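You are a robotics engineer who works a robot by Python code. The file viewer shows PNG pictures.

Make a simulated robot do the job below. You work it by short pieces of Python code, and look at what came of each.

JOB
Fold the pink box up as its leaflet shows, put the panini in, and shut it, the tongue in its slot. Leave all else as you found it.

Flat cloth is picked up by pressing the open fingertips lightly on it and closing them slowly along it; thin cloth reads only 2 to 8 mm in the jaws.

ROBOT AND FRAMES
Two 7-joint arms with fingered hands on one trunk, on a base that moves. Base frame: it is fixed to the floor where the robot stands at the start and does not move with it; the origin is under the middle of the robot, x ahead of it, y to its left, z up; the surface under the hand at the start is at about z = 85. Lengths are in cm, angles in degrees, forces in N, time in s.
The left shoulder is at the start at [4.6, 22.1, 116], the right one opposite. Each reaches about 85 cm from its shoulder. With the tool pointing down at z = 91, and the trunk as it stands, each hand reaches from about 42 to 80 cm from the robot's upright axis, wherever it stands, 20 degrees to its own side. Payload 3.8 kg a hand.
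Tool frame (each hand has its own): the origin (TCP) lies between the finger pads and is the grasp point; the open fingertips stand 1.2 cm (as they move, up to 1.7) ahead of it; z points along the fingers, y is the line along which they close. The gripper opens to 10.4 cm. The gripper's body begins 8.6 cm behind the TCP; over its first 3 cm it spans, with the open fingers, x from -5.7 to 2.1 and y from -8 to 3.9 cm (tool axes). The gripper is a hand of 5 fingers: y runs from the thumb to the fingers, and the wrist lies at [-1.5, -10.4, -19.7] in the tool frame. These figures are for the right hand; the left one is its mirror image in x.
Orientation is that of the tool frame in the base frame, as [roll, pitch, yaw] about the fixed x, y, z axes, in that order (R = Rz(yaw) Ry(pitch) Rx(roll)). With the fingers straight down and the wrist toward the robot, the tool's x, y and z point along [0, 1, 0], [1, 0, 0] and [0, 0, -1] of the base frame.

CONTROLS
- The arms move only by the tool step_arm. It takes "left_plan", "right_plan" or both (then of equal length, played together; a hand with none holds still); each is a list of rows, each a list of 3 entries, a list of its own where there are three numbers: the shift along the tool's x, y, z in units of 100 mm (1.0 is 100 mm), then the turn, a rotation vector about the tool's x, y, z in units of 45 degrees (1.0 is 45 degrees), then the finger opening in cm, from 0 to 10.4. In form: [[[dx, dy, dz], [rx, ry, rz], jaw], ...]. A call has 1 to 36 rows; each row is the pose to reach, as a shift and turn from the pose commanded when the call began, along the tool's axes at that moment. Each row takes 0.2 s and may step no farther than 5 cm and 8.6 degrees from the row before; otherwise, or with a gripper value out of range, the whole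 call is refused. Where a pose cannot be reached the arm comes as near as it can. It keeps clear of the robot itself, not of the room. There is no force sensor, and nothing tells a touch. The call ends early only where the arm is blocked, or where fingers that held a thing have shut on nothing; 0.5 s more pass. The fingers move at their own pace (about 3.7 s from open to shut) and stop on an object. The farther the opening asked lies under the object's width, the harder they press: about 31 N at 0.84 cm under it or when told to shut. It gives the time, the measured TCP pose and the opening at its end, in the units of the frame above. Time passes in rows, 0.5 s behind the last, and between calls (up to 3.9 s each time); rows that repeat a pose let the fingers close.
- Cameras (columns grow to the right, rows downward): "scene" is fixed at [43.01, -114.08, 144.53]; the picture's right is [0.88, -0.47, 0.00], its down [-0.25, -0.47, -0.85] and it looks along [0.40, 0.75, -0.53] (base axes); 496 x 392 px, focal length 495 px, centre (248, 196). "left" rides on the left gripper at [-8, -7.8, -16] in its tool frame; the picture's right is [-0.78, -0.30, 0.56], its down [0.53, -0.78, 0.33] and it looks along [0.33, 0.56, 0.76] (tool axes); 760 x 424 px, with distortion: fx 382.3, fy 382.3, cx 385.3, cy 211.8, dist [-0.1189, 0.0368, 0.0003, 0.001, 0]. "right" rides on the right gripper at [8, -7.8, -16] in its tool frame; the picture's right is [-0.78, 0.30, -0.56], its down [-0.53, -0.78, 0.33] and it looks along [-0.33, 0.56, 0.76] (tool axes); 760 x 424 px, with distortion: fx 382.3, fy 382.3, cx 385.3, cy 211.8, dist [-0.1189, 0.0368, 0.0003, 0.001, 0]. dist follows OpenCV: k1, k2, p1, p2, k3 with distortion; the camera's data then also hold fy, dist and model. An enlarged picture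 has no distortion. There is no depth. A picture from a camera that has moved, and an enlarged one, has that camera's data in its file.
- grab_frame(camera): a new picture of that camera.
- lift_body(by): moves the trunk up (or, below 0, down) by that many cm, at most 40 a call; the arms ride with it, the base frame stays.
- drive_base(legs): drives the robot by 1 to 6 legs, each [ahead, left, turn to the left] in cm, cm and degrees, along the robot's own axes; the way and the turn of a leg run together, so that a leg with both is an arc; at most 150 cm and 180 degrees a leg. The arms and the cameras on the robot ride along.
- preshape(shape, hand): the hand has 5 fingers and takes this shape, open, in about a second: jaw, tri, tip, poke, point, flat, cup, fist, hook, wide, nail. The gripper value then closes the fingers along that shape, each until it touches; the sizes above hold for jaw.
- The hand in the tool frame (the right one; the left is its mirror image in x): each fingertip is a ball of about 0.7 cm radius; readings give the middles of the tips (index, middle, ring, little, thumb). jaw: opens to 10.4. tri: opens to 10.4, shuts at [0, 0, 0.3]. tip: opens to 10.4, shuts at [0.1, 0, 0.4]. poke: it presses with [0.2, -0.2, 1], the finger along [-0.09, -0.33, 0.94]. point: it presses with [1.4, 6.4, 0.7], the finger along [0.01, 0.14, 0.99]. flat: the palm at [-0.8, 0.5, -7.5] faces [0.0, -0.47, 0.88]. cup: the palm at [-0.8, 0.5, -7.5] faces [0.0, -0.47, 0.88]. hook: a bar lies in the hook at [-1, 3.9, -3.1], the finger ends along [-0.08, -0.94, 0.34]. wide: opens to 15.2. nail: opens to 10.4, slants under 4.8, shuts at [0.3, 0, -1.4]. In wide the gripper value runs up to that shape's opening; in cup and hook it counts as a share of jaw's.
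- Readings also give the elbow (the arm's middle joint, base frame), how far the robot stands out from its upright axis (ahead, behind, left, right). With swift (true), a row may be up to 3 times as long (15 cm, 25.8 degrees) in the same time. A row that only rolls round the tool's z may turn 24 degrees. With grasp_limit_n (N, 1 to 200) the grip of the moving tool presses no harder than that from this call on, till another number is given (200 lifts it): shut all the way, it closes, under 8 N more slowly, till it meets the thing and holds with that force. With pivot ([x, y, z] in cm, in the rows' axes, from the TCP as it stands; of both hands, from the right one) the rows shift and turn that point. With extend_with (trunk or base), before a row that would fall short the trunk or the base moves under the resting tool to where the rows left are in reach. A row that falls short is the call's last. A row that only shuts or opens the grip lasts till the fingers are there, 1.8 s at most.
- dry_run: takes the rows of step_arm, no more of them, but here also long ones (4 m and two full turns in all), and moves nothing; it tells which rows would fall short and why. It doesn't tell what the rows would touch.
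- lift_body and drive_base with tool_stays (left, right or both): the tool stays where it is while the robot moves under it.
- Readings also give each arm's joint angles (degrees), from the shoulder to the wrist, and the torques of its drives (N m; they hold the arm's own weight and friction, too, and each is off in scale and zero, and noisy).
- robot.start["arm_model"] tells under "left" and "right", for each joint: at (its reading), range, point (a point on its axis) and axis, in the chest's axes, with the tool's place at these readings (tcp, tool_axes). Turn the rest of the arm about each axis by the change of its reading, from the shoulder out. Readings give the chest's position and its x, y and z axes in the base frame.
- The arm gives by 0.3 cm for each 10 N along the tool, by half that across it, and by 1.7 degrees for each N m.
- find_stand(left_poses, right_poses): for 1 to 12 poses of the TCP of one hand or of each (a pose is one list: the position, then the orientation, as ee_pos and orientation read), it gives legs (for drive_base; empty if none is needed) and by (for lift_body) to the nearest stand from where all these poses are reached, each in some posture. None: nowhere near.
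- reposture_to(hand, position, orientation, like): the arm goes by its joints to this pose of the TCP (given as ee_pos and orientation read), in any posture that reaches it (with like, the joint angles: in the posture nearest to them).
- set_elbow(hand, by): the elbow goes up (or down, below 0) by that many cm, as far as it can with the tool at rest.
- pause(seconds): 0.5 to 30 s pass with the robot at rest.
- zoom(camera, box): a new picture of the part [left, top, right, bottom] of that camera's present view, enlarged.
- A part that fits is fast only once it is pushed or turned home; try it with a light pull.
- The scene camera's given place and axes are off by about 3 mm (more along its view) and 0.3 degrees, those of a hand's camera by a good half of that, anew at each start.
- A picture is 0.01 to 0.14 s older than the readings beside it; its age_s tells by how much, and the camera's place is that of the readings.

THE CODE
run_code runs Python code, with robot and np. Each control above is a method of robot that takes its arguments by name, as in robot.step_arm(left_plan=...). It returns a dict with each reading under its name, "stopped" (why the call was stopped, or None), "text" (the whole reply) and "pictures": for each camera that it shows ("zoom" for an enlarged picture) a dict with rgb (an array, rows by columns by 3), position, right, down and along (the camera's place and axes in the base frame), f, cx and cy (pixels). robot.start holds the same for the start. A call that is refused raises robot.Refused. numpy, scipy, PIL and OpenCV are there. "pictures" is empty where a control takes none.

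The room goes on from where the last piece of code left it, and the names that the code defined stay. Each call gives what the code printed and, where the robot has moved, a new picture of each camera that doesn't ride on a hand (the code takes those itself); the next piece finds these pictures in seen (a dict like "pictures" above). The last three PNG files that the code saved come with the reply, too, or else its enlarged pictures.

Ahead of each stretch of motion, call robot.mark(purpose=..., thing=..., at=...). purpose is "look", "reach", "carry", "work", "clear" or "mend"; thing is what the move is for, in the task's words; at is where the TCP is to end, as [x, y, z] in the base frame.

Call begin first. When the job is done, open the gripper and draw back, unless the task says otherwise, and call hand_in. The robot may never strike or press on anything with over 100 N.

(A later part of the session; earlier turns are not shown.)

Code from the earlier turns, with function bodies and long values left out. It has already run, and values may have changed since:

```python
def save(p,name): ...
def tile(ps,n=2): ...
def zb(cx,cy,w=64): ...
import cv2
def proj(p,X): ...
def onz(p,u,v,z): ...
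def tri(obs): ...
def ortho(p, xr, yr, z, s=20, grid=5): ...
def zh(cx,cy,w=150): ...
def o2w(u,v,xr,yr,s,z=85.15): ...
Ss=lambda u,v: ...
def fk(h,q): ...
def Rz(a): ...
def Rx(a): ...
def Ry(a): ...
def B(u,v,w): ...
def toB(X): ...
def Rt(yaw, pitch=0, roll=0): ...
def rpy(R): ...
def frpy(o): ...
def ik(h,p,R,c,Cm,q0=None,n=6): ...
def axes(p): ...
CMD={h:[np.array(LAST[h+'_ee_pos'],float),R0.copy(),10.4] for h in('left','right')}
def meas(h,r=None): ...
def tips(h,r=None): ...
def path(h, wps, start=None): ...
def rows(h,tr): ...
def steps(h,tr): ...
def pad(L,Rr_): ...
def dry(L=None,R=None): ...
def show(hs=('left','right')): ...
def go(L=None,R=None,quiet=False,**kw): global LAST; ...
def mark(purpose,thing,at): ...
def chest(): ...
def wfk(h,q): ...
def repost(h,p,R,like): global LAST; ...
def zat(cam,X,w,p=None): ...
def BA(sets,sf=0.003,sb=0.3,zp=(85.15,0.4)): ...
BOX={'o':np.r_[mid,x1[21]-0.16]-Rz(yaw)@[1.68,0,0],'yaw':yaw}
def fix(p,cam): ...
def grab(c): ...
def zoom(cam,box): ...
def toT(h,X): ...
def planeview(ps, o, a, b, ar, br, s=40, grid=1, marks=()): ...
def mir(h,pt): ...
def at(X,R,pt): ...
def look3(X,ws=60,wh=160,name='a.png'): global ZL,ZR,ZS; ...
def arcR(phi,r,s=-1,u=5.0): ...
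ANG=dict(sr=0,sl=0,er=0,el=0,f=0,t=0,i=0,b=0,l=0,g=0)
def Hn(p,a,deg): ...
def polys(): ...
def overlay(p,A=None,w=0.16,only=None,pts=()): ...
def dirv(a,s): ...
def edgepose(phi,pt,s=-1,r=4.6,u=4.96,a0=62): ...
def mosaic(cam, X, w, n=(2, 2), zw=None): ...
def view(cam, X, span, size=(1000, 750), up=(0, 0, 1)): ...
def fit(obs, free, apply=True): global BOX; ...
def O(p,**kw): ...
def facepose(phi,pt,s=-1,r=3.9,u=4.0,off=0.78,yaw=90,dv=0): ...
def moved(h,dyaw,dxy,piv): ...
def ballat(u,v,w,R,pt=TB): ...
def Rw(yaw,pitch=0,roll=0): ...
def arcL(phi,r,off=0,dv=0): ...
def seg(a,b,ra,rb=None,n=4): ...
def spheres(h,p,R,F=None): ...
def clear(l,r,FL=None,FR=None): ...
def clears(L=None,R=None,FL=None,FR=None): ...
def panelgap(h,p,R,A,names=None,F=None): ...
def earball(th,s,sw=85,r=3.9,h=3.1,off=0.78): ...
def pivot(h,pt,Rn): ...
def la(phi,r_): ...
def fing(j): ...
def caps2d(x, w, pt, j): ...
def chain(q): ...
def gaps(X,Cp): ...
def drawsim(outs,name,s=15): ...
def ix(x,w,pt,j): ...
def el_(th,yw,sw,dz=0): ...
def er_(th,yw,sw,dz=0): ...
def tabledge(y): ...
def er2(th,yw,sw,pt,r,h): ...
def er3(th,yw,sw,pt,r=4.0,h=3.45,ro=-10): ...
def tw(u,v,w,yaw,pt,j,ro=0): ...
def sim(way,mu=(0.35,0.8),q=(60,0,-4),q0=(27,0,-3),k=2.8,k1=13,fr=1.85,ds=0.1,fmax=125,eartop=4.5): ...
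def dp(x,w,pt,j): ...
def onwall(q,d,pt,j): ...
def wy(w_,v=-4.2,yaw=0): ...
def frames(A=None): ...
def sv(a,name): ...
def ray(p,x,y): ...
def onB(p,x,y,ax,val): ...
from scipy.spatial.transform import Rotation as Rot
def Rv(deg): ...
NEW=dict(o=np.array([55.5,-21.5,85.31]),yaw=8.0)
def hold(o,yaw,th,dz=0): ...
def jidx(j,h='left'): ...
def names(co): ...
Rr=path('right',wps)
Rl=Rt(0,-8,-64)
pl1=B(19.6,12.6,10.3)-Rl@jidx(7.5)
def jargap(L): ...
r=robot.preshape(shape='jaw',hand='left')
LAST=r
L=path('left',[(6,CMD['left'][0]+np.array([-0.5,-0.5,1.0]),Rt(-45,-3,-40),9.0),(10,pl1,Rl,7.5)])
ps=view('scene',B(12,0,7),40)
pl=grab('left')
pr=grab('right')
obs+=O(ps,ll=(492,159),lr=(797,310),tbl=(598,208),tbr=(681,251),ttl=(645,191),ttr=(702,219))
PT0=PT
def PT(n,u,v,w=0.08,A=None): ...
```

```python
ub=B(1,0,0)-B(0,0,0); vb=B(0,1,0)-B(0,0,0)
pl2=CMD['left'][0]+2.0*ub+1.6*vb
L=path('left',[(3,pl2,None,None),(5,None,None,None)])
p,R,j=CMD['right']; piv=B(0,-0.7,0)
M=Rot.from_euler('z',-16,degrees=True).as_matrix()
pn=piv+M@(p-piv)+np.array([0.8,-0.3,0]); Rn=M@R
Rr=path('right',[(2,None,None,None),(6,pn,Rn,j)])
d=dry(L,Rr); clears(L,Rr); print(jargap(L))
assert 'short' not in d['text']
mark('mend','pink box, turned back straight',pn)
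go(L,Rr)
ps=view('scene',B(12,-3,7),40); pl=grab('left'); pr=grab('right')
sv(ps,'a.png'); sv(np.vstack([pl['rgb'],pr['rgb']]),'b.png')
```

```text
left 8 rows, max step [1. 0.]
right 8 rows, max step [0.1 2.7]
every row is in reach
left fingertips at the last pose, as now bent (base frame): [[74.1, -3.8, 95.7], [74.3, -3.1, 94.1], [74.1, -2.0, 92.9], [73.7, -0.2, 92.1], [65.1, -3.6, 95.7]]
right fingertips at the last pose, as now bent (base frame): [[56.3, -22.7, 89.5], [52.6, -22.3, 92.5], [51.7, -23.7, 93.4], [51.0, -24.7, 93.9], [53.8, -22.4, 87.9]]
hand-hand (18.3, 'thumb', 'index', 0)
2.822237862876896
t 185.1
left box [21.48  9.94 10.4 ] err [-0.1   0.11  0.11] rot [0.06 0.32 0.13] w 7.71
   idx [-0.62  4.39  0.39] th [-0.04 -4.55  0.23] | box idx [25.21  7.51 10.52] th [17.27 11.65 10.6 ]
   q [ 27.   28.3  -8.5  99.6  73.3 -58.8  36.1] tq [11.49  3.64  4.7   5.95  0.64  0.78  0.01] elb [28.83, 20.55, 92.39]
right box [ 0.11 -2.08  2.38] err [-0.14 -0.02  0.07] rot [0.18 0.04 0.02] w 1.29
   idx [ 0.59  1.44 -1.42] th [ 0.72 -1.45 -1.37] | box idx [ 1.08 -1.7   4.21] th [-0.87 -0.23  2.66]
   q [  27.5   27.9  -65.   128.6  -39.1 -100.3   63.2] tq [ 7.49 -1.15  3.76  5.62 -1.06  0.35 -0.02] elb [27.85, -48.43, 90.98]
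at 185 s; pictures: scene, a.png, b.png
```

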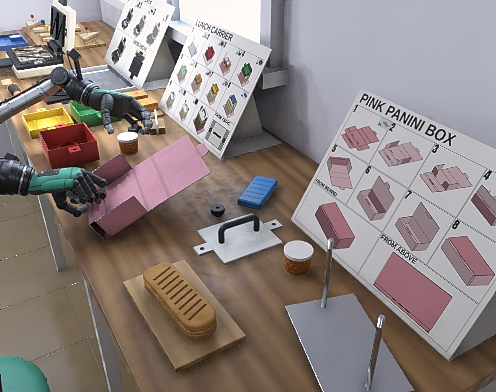

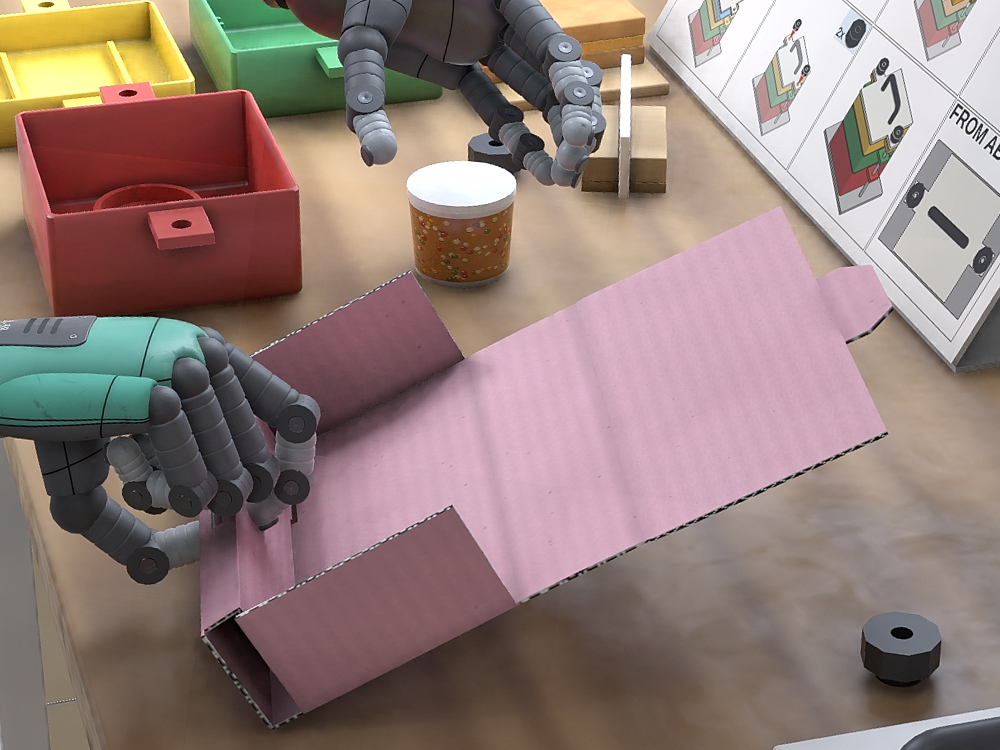

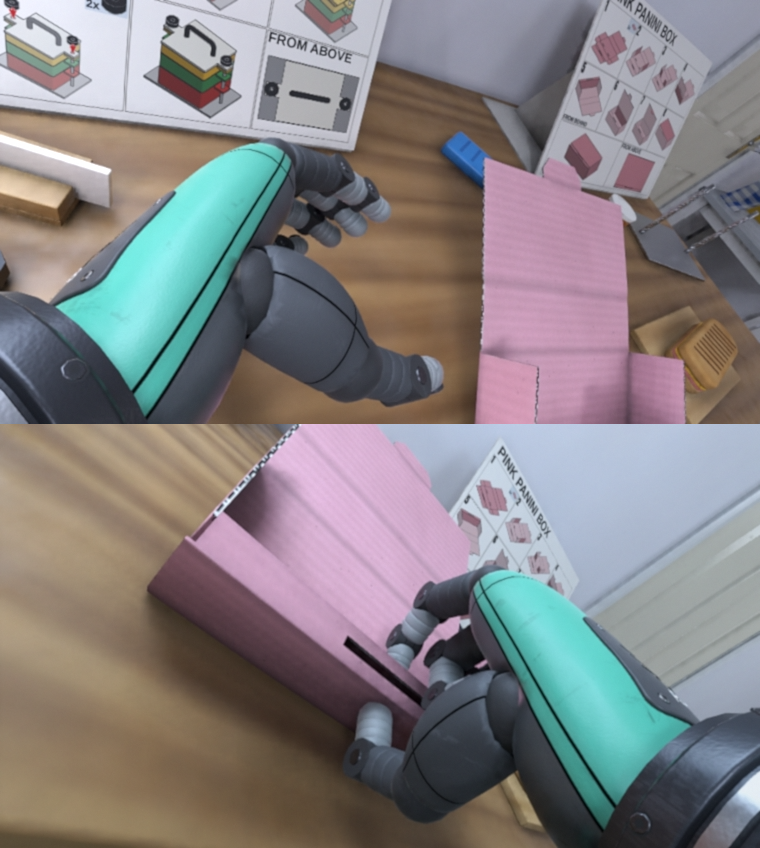

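```python
obs=[(ps,'base',(0,-9.64,0.0),(275,727)),(ps,'sr',(10.32,-14.4,0.08),(452,506)),(ps,'sr',(1.48,-14.4,0.08),(238,617)),(ps,'sl',(10.32,14.4,0.08),(410,271)),(ps,'f',(-4.64,-9.64,0.08),(203,636)),(ps,'base',(10.37,-9.62,0.1),(517,603)),(ps,'base',(10.37,9.6,0.16),(464,358))]
obs+=O(ps,ll=(780,207),lr=(887,432),tbl=(817,279),tbr=(846,342),ttl=(872,266),ttr=(893,306))
BOX['yaw']=-10
fit(obs,['x','y','yaw','th','b','l','f'])
for u_ in (10.42,15.3,20,22.5,24.96): print(u_, toB(PT('l' if u_>15 else 'b',u_,9.65,0)).round(2))
EDG={'base':[(0,-9.56),(10.42,-9.56),(10.42,9.56),(0,9.56)],'sr':[(1.48,-9.56),(10.32,-9.56),(10.32,-14.4),(1.48,-14.4)],'sl':[(1.48,9.56),(10.32,9.56),(10.32,14.4),(1.48,14.4)],'f':[(0,9.64),(0,-9.64),(-4.64,-9.64),(-4.64,9.64)],'t':[(-4.64,9.35),(-4.64,-9.35),(-6.3,-9.35),(-6.3,9.35)],'t_':[(-5.14,2.87),(-5.14,-2.87),(-5.63,-2.87),(-5.63,2.87)],'b':[(10.42,9.65),(10.42,-9.65),(15.3,-9.65),(15.3,9.65)],'l':[(15.3,9.65),(15.3,-9.65),(24.96,-9.65),(24.96,9.65)],'g':[(24.96,2.68),(26.1,2.68),(27.16,1.79),(27.16,-1.79),(26.1,-2.68),(24.96,-2.68)]}
def ov2(p,A=None):
    im=np.ascontiguousarray(np.asarray(p['rgb']).astype(np.uint8)).copy()
    for n,pts in EDG.items():
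        Q=np.array([proj(p,PT(n.rstrip('_'),u,v,0.08,A)) for u,v in pts]).reshape(-1,2)
        cv2.polylines(im,[np.round(Q*8).astype(np.int32)],True,(0,255,0),1,cv2.LINE_AA,3)
    return im
sv(ov2(ps),'a.png'); sv(np.vstack([ov2(pl),ov2(pr)]),'b.png'); show()
print([PT(n,u,v,0,dict(ANG,th=0)).round(1) for n,u,v in [('base',0,-9.6),('base',10.4,-9.6),('base',0,9.6),('base',10.4,9.6)]], PT('l',24.96,-9.65,0).round(1))
```

```text
delta {'x': 1.74, 'y': 0.07, 'yaw': 2.43, 'th': 1.86, 'b': 5.68, 'l': 3.04, 'f': -2.37} res [0.22 0.11 0.03 0.07 0.08 0.06 0.16 0.04 0.05 0.07 0.03 0.02 0.03]
[ 56.34 -21.38  85.31] -7.57 {'sr': 88.4, 'sl': 92.0, 'er': 88.0, 'el': 88.0, 'f': 89.9, 't': 90.0, 'i': 90.0, 'b': -2.9, 'l': 0.7, 'g': 0.0, 'px': 0.0, 'rl': 0.0, 'th': 27.5}
10.42 [9.24 9.65 4.81]
15.3 [13.68  9.65  6.84]
20 [17.93  9.65  8.85]
22.5 [20.19  9.65  9.91]
24.96 [22.41  9.65 10.97]
left box [10.81 19.79 10.4 ] err [-0.14  0.04  0.11] rot [0.06 0.32 0.13] w 7.71
   idx [-0.62  4.39  0.39] th [-0.04 -4.55  0.23] | box idx [15.26 19.8  10.52] th [ 6.34 18.91 10.6 ]
   q [ 27.   28.3  -8.5  99.6  73.3 -58.8  36.1] tq [11.49  3.64  4.7   5.95  0.64  0.78  0.01] elb [28.83, 20.55, 92.39]
right box [-0.48 -1.98  2.38] err [-0.11 -0.1   0.07] rot [0.18 0.04 0.02] w 1.29
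   idx [ 0.59  1.44 -1.42] th [ 0.72 -1.45 -1.37] | box idx [ 0.12 -1.12  4.21] th [-2.32 -0.96  2.66]
   q [  27.5   27.9  -65.   128.6  -39.1 -100.3   63.2] tq [ 7.49 -1.15  3.76  5.62 -1.06  0.35 -0.02] elb [27.85, -48.43, 90.98]
[array([ 55.1, -30.9,  85.3]), array([ 65.4, -32.3,  85.3]), array([ 57.6, -11.9,  85.3]), array([ 67.9, -13.2,  85.3])] [ 77.3 -33.9  96.3]
at 185 s; pictures: a.png, b.png
```

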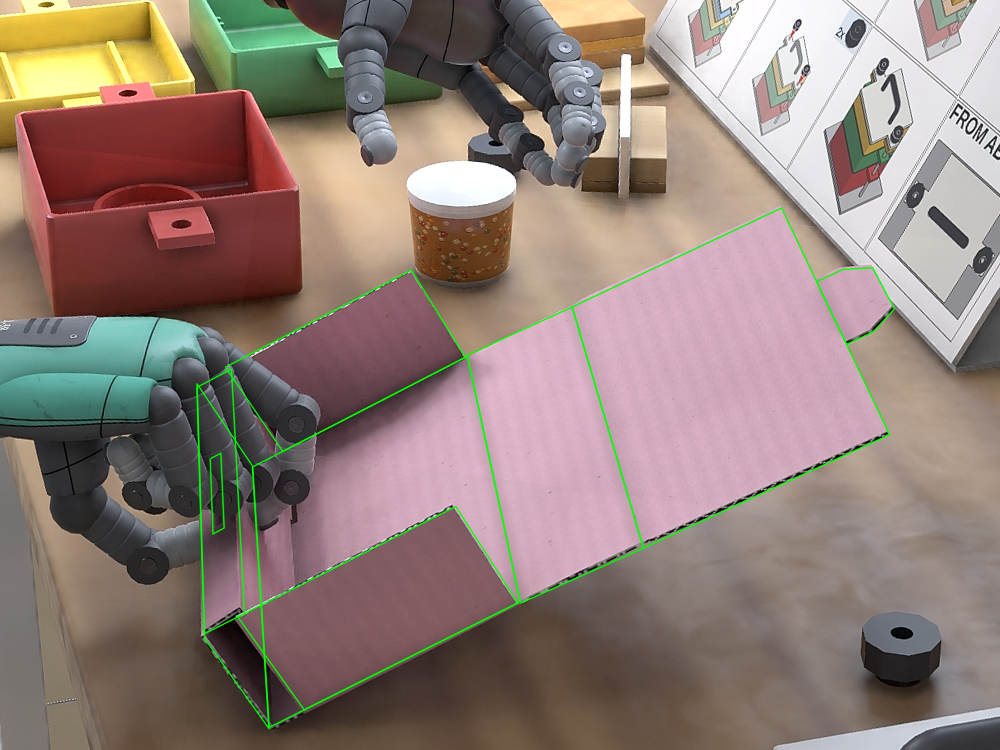

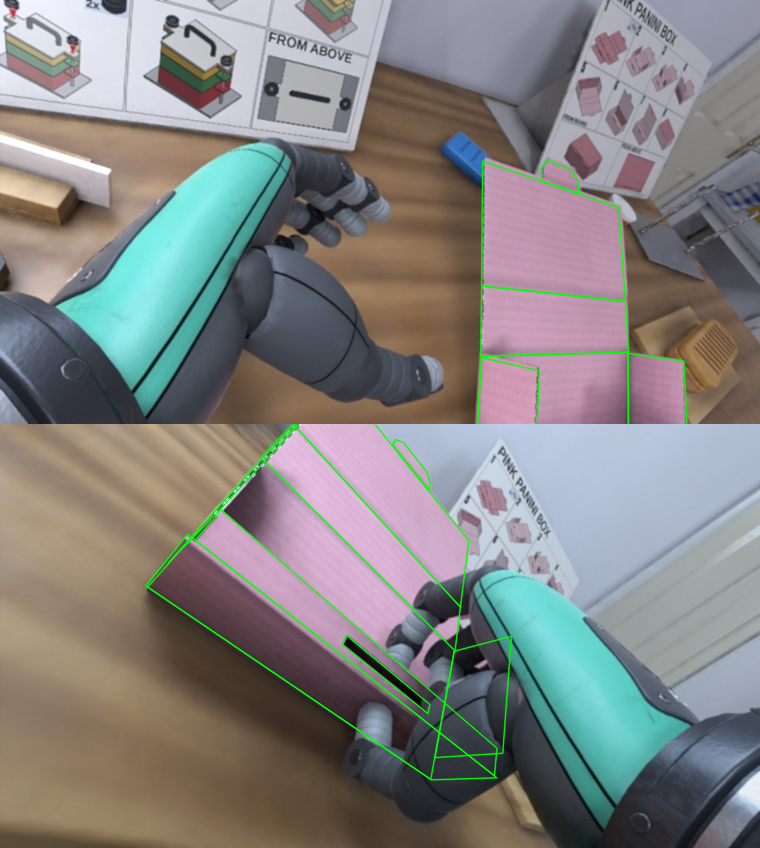

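```python
def jidx(j,h='left'): return np.array([-0.63 if h=='left' else 0.63,j/2+0.7,0.42])
sm=lambda s:(lambda s:s*s*(3-2*s))(float(np.clip(s,0,1)))
def lidpt(th,al,s,off):
    th,al=np.radians([th,al])
    return 10.42*np.cos(th)+s*np.cos(al)+off*np.sin(al), 0.08+10.42*np.sin(th)+s*np.sin(al)-off*np.cos(al)
Rl=Rt(0,-8,-64)
wl=[(3,B(18.8,13.8,8.0)-Rl@jidx(7),Rt(4,-8,-64),7.0),(4,B(20.6,7.2,7.8)-Rl@jidx(6),Rl,6.0)]
wr=[(7,None,None,None)]
p,R,j=CMD['right']; o_=B(0,0,0)
NN=14
for k in range(1,NN+1):
    e=sm(k/NN); th=27.5*(1-sm((k/NN-0.1)/0.8)); al=19+(91-19)*e+(27.5-th)*0.25*(1-e)
    u,w=lidpt(th,al,12.0+0.3*e,0.8)
    jj=6.0*(1-k/NN)**0.9; Rl=Rt(0,-8*(1-e),-64)
    wl.append((1,B(u,7.0,w)-Rl@jidx(max(jj,0.16)),Rl,jj))
    M=Rv(-(27.5-th)*30.5/27.5)
    wr.append((1,o_+M@(p-o_),M@R,j))
    print(k,round(th,1),round(al,1),round(u,1),round(w,1),round(jj,1))
wl.append((2,None,None,0)); wr.append((2,None,None,None))
L=path('left',wl); Rr=path('right',wr)
d=dry(L,Rr); clears(L,Rr); print(jargap(L), toB(Rr[-1][0]))
```

```text
1 27.5 20.0 20.8 8.3 5.6
2 27.3 23.0 20.6 8.8 5.2
3 26.0 27.8 20.4 9.6 4.8
4 23.7 34.0 20.0 10.4 4.4
5 20.8 41.2 19.4 11.1 4.0
6 17.4 48.9 18.5 11.8 3.6
7 13.8 56.7 17.5 12.3 3.2
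8 10.1 64.4 16.2 12.5 2.8
9 6.7 71.5 15.0 12.6 2.4
10 3.8 77.9 13.7 12.6 1.9
11 1.5 83.3 12.6 12.4 1.5
12 0.2 87.4 11.8 12.4 1.0
13 0.0 90.1 11.2 12.4 0.6
14 0.0 91.0 11.0 12.4 0.0
left 23 rows, max step [2.5 3.9]
right 23 rows, max step [0.2 4. ]
every row is in reach
left fingertips at the last pose, as now bent (base frame): [[71.6, -16.3, 97.7], [71.8, -15.6, 96.1], [72.1, -14.6, 94.9], [72.0, -12.7, 94.1], [62.8, -14.8, 97.2]]
right fingertips at the last pose, as now bent (base frame): [[58.5, -22.6, 88.7], [56.7, -22.9, 93.3], [56.3, -24.3, 94.5], [56.0, -25.4, 95.2], [55.7, -22.2, 88.7]]
hand-hand (7.6, 'tdist', 'palm', 19)
3.448202880793436 [ 0.85 -1.88  2.18]
at 185 s; pictures: scene
```

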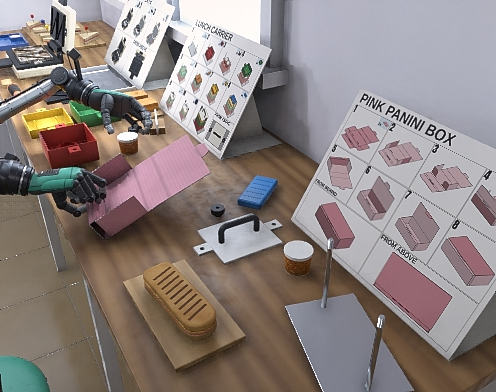

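```python
RL=lambda pt,r=-64,yw=0: Rv(pt)@Rt(yw,0,r)
wl=[(3,B(18.8,13.8,8.0)-RL(-8)@jidx(7),RL(-6,yw=3),7.0),(4,B(20.6,7.2,7.7)-RL(-9)@jidx(6),RL(-9),6.0)]
for k in range(1,NN+1):
    e=sm(k/NN); th=27.5*(1-sm((k/NN-0.1)/0.8)); al=19+(91-19)*e+(27.5-th)*0.25*(1-e)
    u,w=lidpt(th,al,12.0+0.3*e,0.8)
    jj=6.0*(1-k/NN)**0.8; Rl=RL(-9*(1-e*e))
    wl.append((1,B(u,7.0,w)-Rl@jidx(max(jj,0.16)),Rl,jj))
wl.append((2,None,None,0))
L=path('left',wl)
d=dry(L,Rr); clears(L,Rr); print(jargap(L))
assert 'short' not in d['text'] and jargap(L)>1.5
mark('work','back wall of the pink box, folded up',L[-1][0])
go(L,Rr,grasp_limit_n=14)
print(LAST['left_fingertips'])
ps=view('scene',B(7,0,8),36); pl=grab('left'); pr=grab('right')
sv(ps,'a.png'); sv(np.vstack([pl['rgb'],pr['rgb']]),'b.png')
```

```text
left 23 rows, max step [2.6 2. ]
right 23 rows, max step [0.2 4. ]
every row is in reach
left fingertips at the last pose, as now bent (base frame): [[71.6, -16.3, 97.7], [71.8, -15.6, 96.1], [72.1, -14.6, 94.9], [72.0, -12.7, 94.1], [62.8, -14.8, 97.2]]
right fingertips at the last pose, as now bent (base frame): [[58.5, -22.6, 88.7], [56.7, -22.9, 93.3], [56.3, -24.3, 94.5], [56.0, -25.4, 95.2], [55.7, -22.2, 88.7]]
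hand-hand (7.5, 'tdist', 'palm', 19)
3.401417748553343
t 190.2
left box [10.03  7.45 12.06] err [-0.2  -0.21  0.05] rot [-0.02 -0.2  -0.2 ] w 2.08
   idx [-0.63  1.4   0.18] th [-0.12 -0.2  -0.15] | box idx [11.43  7.01 12.54] th [ 9.83  7.53 12.23]
   q [ 31.7  19.9 -19.6 102.1  65.6 -57.   39.4] tq [12.22  0.72  4.37  6.25  0.68  0.85  0.  ] elb [31.21, 16.2, 91.68]
right box [ 0.83 -1.89  2.35] err [-0.03 -0.    0.17] rot [-0.18 -0.09 -0.17] w 1.38
   idx [ 0.29  1.32 -1.55] th [ 0.48 -1.44 -1.44] | box idx [ 2.14 -1.29  3.82] th [-0.62 -1.09  3.64]
   q [  32.8   16.9  -45.7  121.2   -7.2 -112.    44.7] tq [ 9.63 -0.98  3.57  4.87 -0.59  0.28  0.03] elb [31.58, -43.65, 91.22]
[[-0.63, 1.4, 0.18], [1.11, 1.53, 0.24], [2.75, 1.52, 0.05], [4.29, 1.84, -1.21], [-0.12, -0.2, -0.15]]
at 190 s; pictures: scene, a.png, b.png
```

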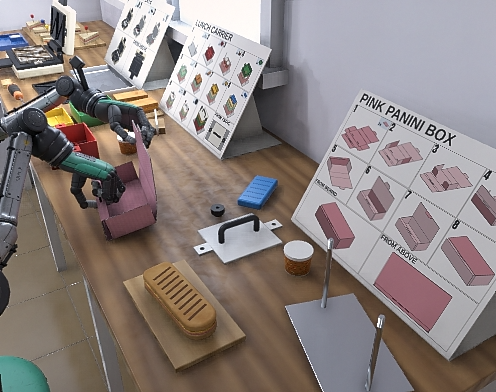

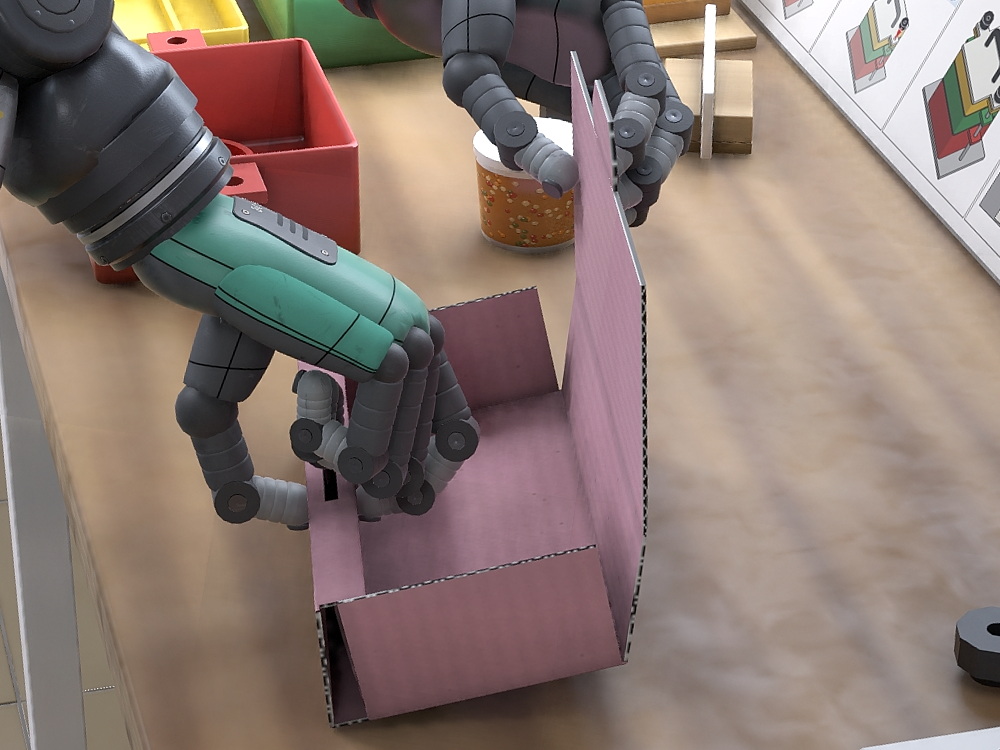

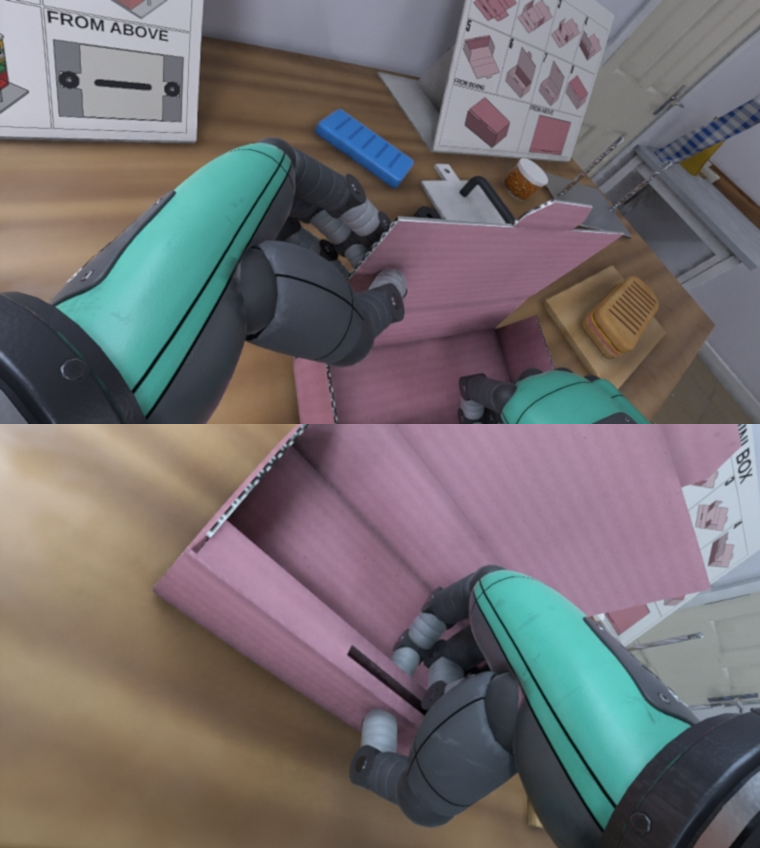

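```python
ANG.update(th=0,b=72,l=18)
obs=[(ps,'base',(0,-9.64,0.0),(331,727)),(ps,'sr',(10.32,-14.4,0.08),(595,546)),(ps,'sr',(1.48,-14.4,0.08),(338,602)),(ps,'sl',(10.32,14.4,0.08),(537,288)),(ps,'f',(-4.64,-9.64,0.08),(317,612)),(ps,'base',(10.37,-9.62,0.05),(624,663)),(ps,'base',(10.37,9.6,0.16),(560,390)),
(ps,'l',(24.96,9.65,0.08),(574,51)),(ps,'l',(24.96,-9.65,0.08),(644,286)),(ps,'l',(15.3,-9.65,0.08),(644,537)),(ps,'g',(27.16,1.79,0.08),(597,80)),(ps,'g',(27.16,-1.79,0.08),(610,121))]
fit(obs,['x','y','yaw','b','l','g','f','sr','sl'])
obs2=obs+[(pl,'l',(24.96,9.65,0.08),(398,218)),(pl,'l',(24.96,-9.65,0.08),(628,234)),(pl,'g',(27.16,1.79,0.08),(554,201)),(pl,'g',(27.16,-1.79,0.08),(591,205))]
sv(ov2(ps),'a.png'); sv(np.vstack([ov2(pl),ov2(pr)]),'b.png')
z3=view('scene',B(1,-9.6,2.5),10); sv(z3,'c.png')
print(toB(PT('l',24.96,0)),toB(PT('g',27.16,0))); show()
```

```text
delta {'x': -0.01, 'y': 1.97, 'yaw': 2.22, 'b': 11.03, 'l': -12.52, 'g': 3.16, 'f': -1.34, 'sr': -6.53, 'sl': -15.63} res [1.35 0.99 1.14 0.05 1.25 0.35 0.84 0.85 0.51 0.51 0.74 0.72]
[ 56.33 -19.41  85.31] -5.35 {'sr': 81.8, 'sl': 76.4, 'er': 88.0, 'el': 88.0, 'f': 88.6, 't': 90.0, 'i': 90.0, 'b': 83.0, 'l': 5.5, 'g': 3.2, 'px': 0.0, 'rl': 0.0, 'th': 0.0}
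[11.26 -0.   14.58] [11.2   0.   16.78]
left box [10.5   5.09 12.06] err [-0.2  -0.2   0.05] rot [-0.02 -0.2  -0.2 ] w 2.08
   idx [-0.63  1.4   0.18] th [-0.12 -0.2  -0.15] | box idx [11.89  4.61 12.54] th [10.31  5.19 12.23]
   q [ 31.7  19.9 -19.6 102.1  65.6 -57.   39.4] tq [12.22  0.72  4.37  6.25  0.68  0.85  0.  ] elb [31.21, 16.2, 91.68]
right box [ 0.95 -3.87  2.35] err [-0.03 -0.    0.17] rot [-0.18 -0.09 -0.17] w 1.38
   idx [ 0.29  1.32 -1.55] th [ 0.48 -1.44 -1.44] | box idx [ 2.28 -3.33  3.82] th [-0.47 -3.03  3.64]
   q [  32.8   16.9  -45.7  121.2   -7.2 -112.    44.7] tq [ 9.63 -0.98  3.57  4.87 -0.59  0.28  0.03] elb [31.58, -43.65, 91.22]
at 190 s; pictures: a.png, b.png, c.png
```

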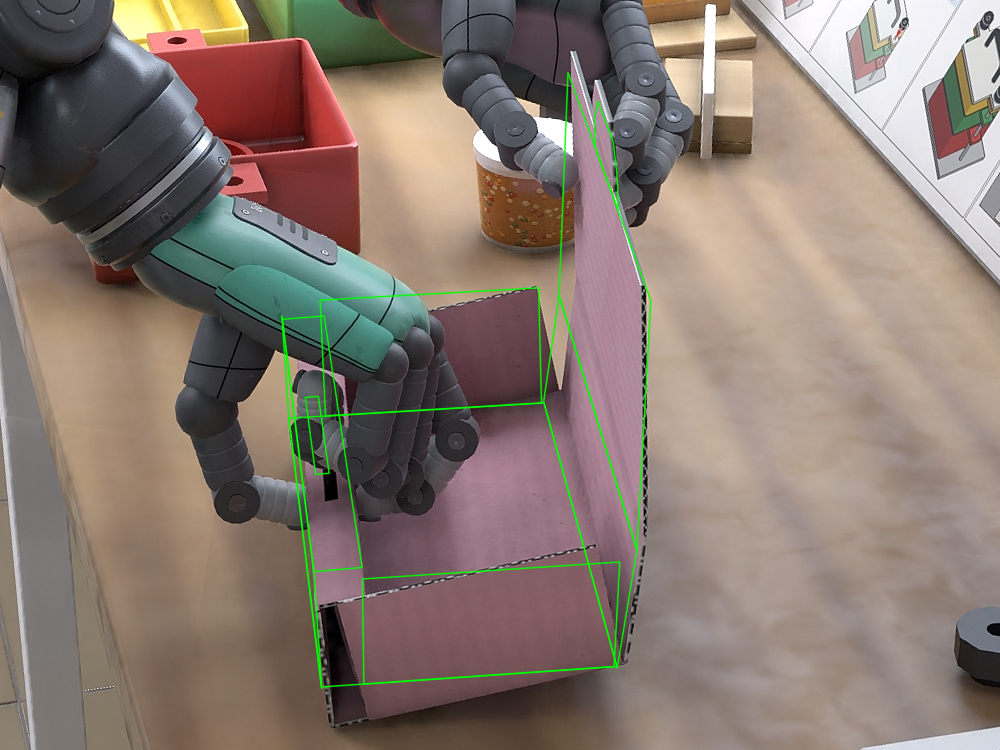

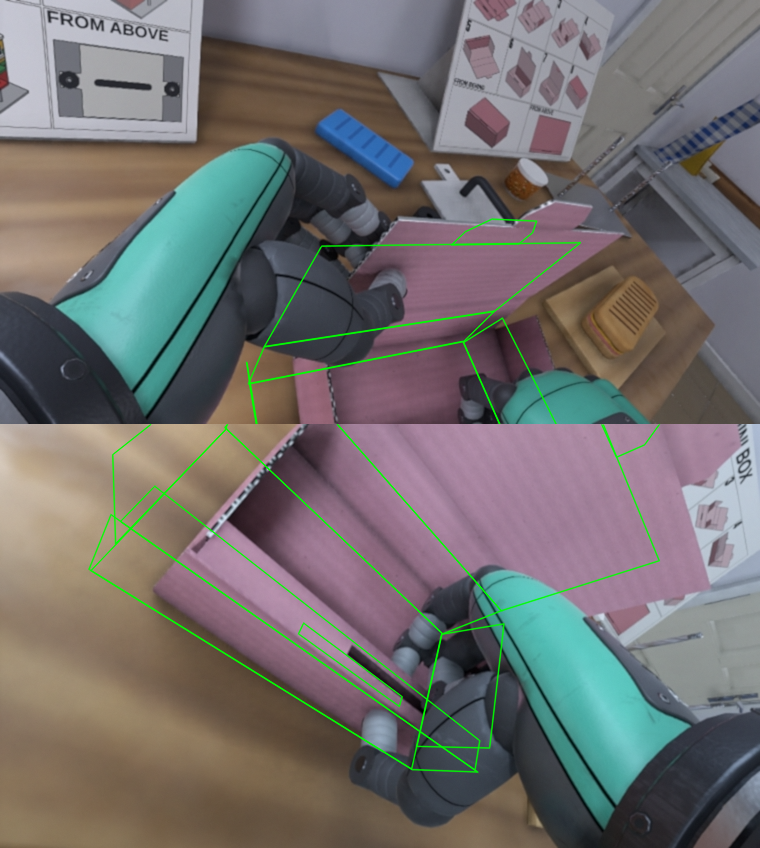

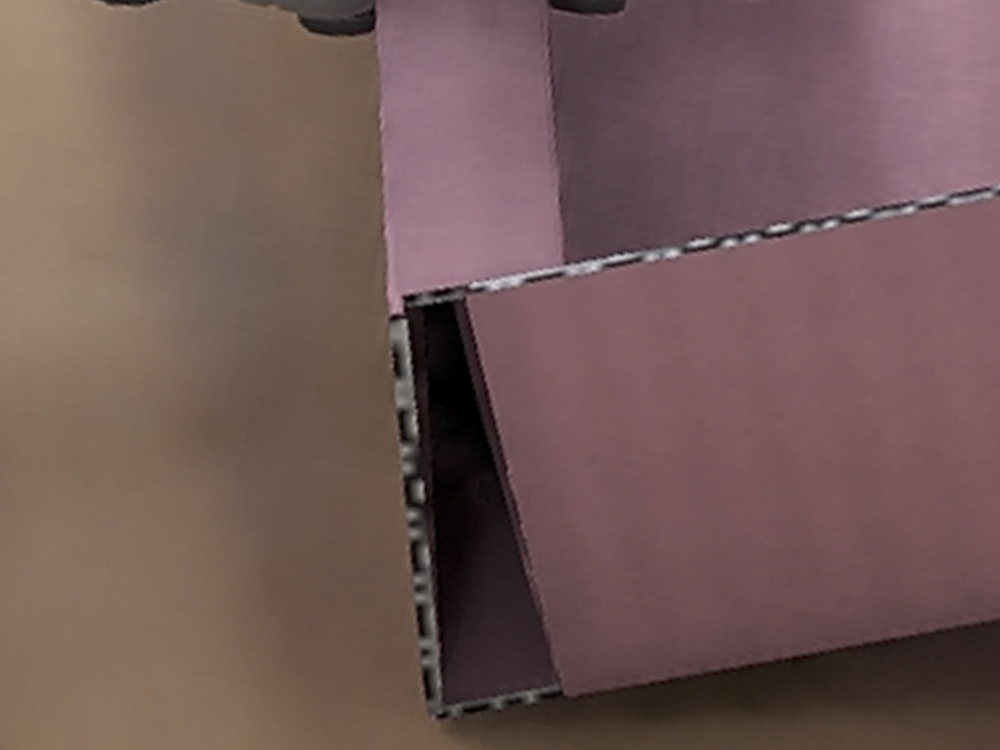

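```python
BOX['o']=np.array([56.34,-21.38,85.31]); BOX['yaw']=-7.6; ANG.update(sr=89,sl=90,th=9,b=68,l=12,g=0,f=98)
fit(obs,['x','y','yaw','b','l','g','f','th'])
sv(ov2(ps),'a.png'); sv(np.vstack([ov2(pl),ov2(pr)]),'b.png')
print(toB(PT('b',10.42,0)),toB(PT('b',15.3,0)),toB(PT('l',24.96,0)),toB(PT('g',27.16,0))); show()
```

```text
delta {'x': 0.08, 'y': -0.35, 'yaw': 0.69, 'b': 4.75, 'l': -4.17, 'g': 2.1, 'f': 0.41, 'th': 1.78} res [0.13 0.1  0.03 0.09 0.02 0.02 0.05 0.01 0.07 0.15 0.03 0.01]
[ 56.42 -21.73  85.31] -6.91 {'sr': 89.0, 'sl': 90.0, 'er': 88.0, 'el': 88.0, 'f': 98.4, 't': 90.0, 'i': 90.0, 'b': 72.7, 'l': 7.8, 'g': 2.1, 'px': 0.0, 'rl': 0.0, 'th': 10.8}
[10.22 -0.    2.03] [10.77  0.    6.88] [10.54  0.   16.53] [10.41  0.   18.73]
left box [ 9.99  7.66 12.06] err [-0.2  -0.2   0.05] rot [-0.02 -0.2  -0.2 ] w 2.08
   idx [-0.63  1.4   0.18] th [-0.12 -0.2  -0.15] | box idx [11.38  7.21 12.54] th [ 9.79  7.75 12.23]
   q [ 31.7  19.9 -19.6 102.1  65.6 -57.   39.4] tq [12.22  0.72  4.37  6.25  0.68  0.85  0.  ] elb [31.21, 16.2, 91.68]
right box [ 0.68 -1.56  2.35] err [-0.03 -0.    0.17] rot [-0.18 -0.09 -0.17] w 1.38
   idx [ 0.29  1.32 -1.55] th [ 0.48 -1.44 -1.44] | box idx [ 1.99 -0.98  3.82] th [-0.76 -0.76  3.64]
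   q [  32.8   16.9  -45.7  121.2   -7.2 -112.    44.7] tq [ 9.63 -0.98  3.57  4.87 -0.59  0.28  0.03] elb [31.58, -43.65, 91.22]
at 190 s; pictures: a.png, b.png
```

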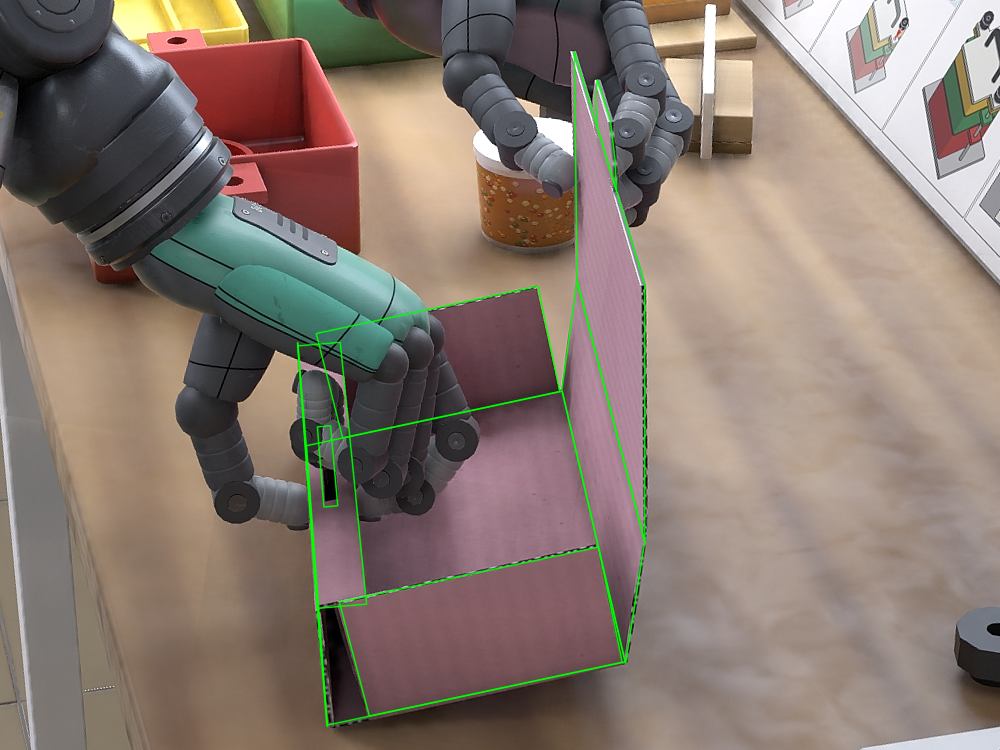

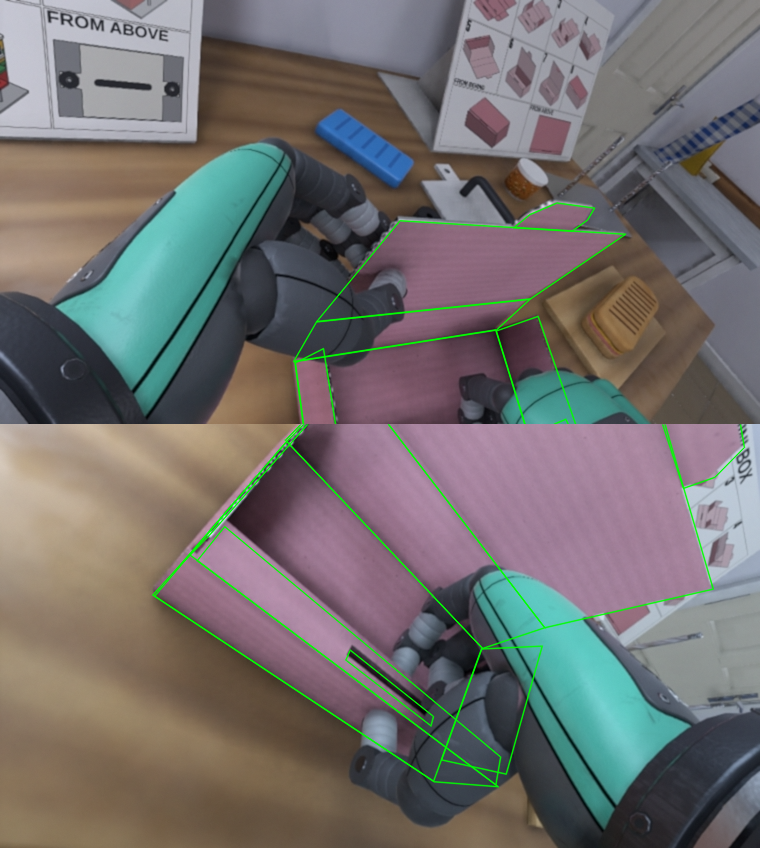

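```python
ub=B(1,0,0)-B(0,0,0); vb=B(0,1,0)-B(0,0,0)
pl3=CMD['left'][0]+np.array([0,0,-2.0])+0.3*ub
L=path('left',[(4,pl3,None,0),(17,None,None,None)])
IO=np.array([0.4,5.7,0.3])
Rg=Rt(55,25,0)
p,R,j=CMD['right']
Rr=path('right',[(3,None,None,None),(3,p+np.array([0,0,0.15]),R,3.0),(3,B(1.0,-2.0,6.0),Rt(6,9,-9),4.8),(7,B(9.0,-4.6,17.3)-Rt(42,23,-2)@np.array([0.4,5,0.2]),Rt(42,23,-2),8.8),(2,B(12.2,-4.2,17.1)-Rt(50,25,0)@IO,Rt(50,25,0),10),(3,B(12.5,-0.3,16.4)-Rg@IO,Rg,10.4)])
d=dry(L,Rr); clears(L,Rr)
for p_,R_,j_ in Rr[8:]:
    print(toB(p_+R_@np.array([0.4,j_/2+0.6,0.2])).round(1),toB(p_+R_@np.array([-3.9,2.6,-4.8])).round(1),toB(p_+R_@np.array([0,-j_/2-0.6,0.2])).round(1),round(j_,1))
```

```text
left 21 rows, max step [0.6 0. ]
right 21 rows, max step [2.  5.8]
every row is in reach
left fingertips at the last pose, as now bent (base frame): [[68.9, -15.8, 95.8], [69.2, -15.1, 94.2], [69.3, -14.1, 92.8], [69.8, -12.5, 92.0], [67.6, -15.0, 95.5]]
right fingertips at the last pose, as now bent (base frame): [[65.7, -27.1, 101.5], [64.3, -30.3, 104.7], [65.3, -31.8, 105.4], [66.0, -32.8, 105.7], [64.0, -28.9, 100.2]]
hand-hand (7.2, 'thumb', 'palm', 3)
[ 3.9 -1.3  6.2] [ 3.1 -4.8 11.7] [-1.9 -2.4  5.3] 4.8
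[ 4.6 -1.6  7.8] [ 3.7 -5.5 13.1] [-1.6 -3.4  6.6] 5.4
[ 5.3 -2.1  9.5] [ 4.4 -6.3 14.6] [-1.2 -4.6  8. ] 5.9
[ 6.1 -2.6 11.3] [ 5.2 -7.2 16.2] [-0.7 -5.9  9.4] 6.5
[ 6.8 -3.2 13. ] [ 6.  -8.1 17.7] [-0.  -7.3 10.7] 7.1
[ 7.6 -3.8 14.7] [ 6.9 -9.  19.1] [ 0.7 -8.7 11.9] 7.7
[ 8.3 -4.3 16.1] [ 7.8 -9.8 20.2] [  1.6 -10.   12.8] 8.2
[ 9.  -4.6 17.3] [  8.7 -10.5  21.1] [  2.5 -11.2  13.4] 8.8
[10.6 -4.5 17.2] [ 10.5 -10.7  20.8] [  4.2 -11.8  13. ] 9.4
[12.1 -4.3 17.1] [ 12.3 -10.8  20.4] [  5.9 -12.3  12.4] 10.0
[12.4 -3.1 16.9] [12.7 -9.6 20.1] [  6.3 -11.4  12.1] 10.1
[12.5 -1.5 16.7] [13.  -8.  19.9] [  6.6 -10.   11.8] 10.3
[12.5 -0.3 16.5] [13.2 -6.8 19.7] [ 6.8 -9.1 11.6] 10.4
at 190 s; pictures: scene
```

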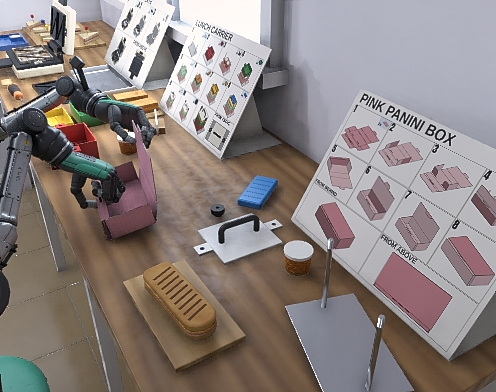

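```python
mark('reach','tongue of the pink box',Rr[-1][0])
go(L,Rr)
print(LAST['right_fingertips'])
ANG.update(th=0,b=83,l=8,g=0,f=90)
ps=view('scene',B(7,0,9),36); pl=grab('left'); pr=grab('right')
sv(ps,'a.png'); sv(np.vstack([ov2(pl),ov2(pr)]),'b.png'); sv(ov2(ps),'c.png')
```

```text
t 195.6
left box [10.49  8.02 10.06] err [0.   0.15 0.05] rot [-0.09 -0.2  -0.33] w 0.7
   idx [-0.54  1.17  0.39] th [-0.18  0.01 -0.11] | box idx [11.65  7.42 10.37] th [10.5   8.04 10.27]
   q [ 30.6  19.6 -19.8  99.8  66.5 -55.4  36.3] tq [11.97  0.07  3.06  7.29  1.04  0.7   0.02] elb [30.84, 15.77, 91.62]
right box [ 9.74 -4.76 14.29] err [-0.05  0.11  0.03] rot [ 0.4  -0.17  0.13] w 9.85
   idx [0.06 5.83 0.15] th [-0.23 -6.49  0.  ] | box idx [12.78 -0.34 16.58] th [ 6.53 -9.71 11.59]
   q [ 32.6  39.4 -14.  116.2  67.6 -63.7 -14.2] tq [11.03  2.68  4.53  4.51  0.67  1.36  0.11] elb [29.67, -55.14, 96.14]
[[0.06, 5.83, 0.15], [-0.84, -0.36, -4.88], [-2.46, -0.68, -5.45], [-3.58, -0.9, -6.21], [-0.23, -6.49, 0.0]]
at 196 s; pictures: scene, a.png, b.png, c.png
```

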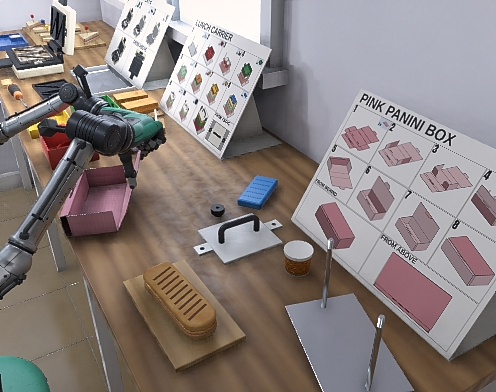

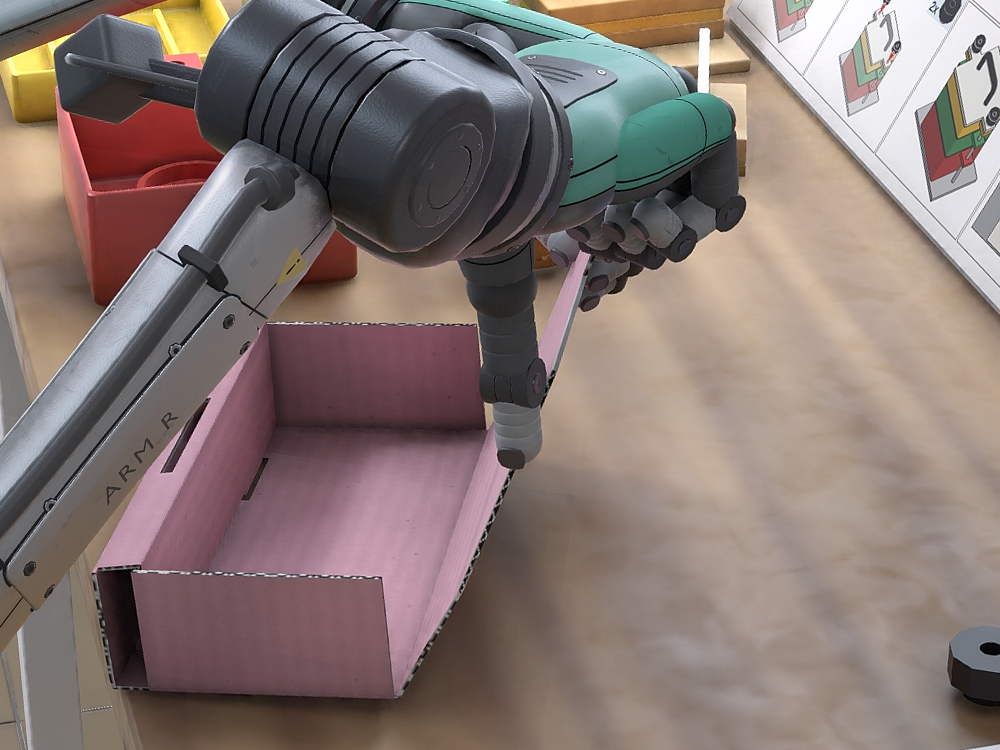

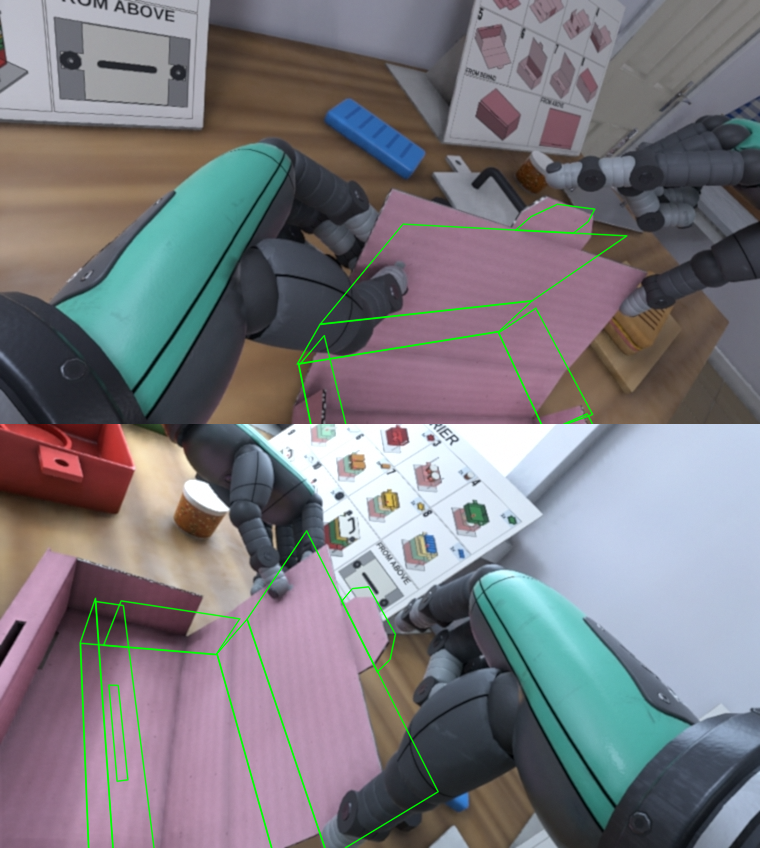

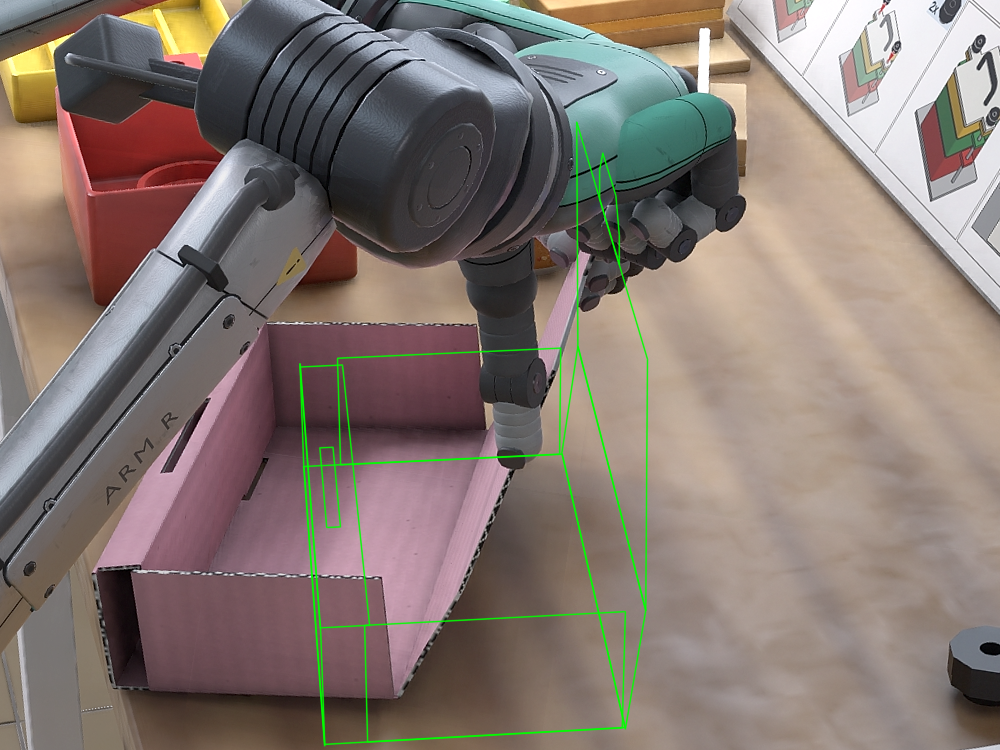

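```python
zl=view('left',B(9,0,12),26); zr=view('right',B(7,2,10),26)
sv(zl,'a.png'); sv(zr,'b.png'); print(LAST['left_fingertips'])
```

```text
[[-0.54, 1.17, 0.39], [1.06, 0.97, 0.28], [2.72, 0.76, 0.1], [4.24, 1.04, -1.17], [-0.18, 0.01, -0.11]]
at 196 s; pictures: a.png, b.png
```

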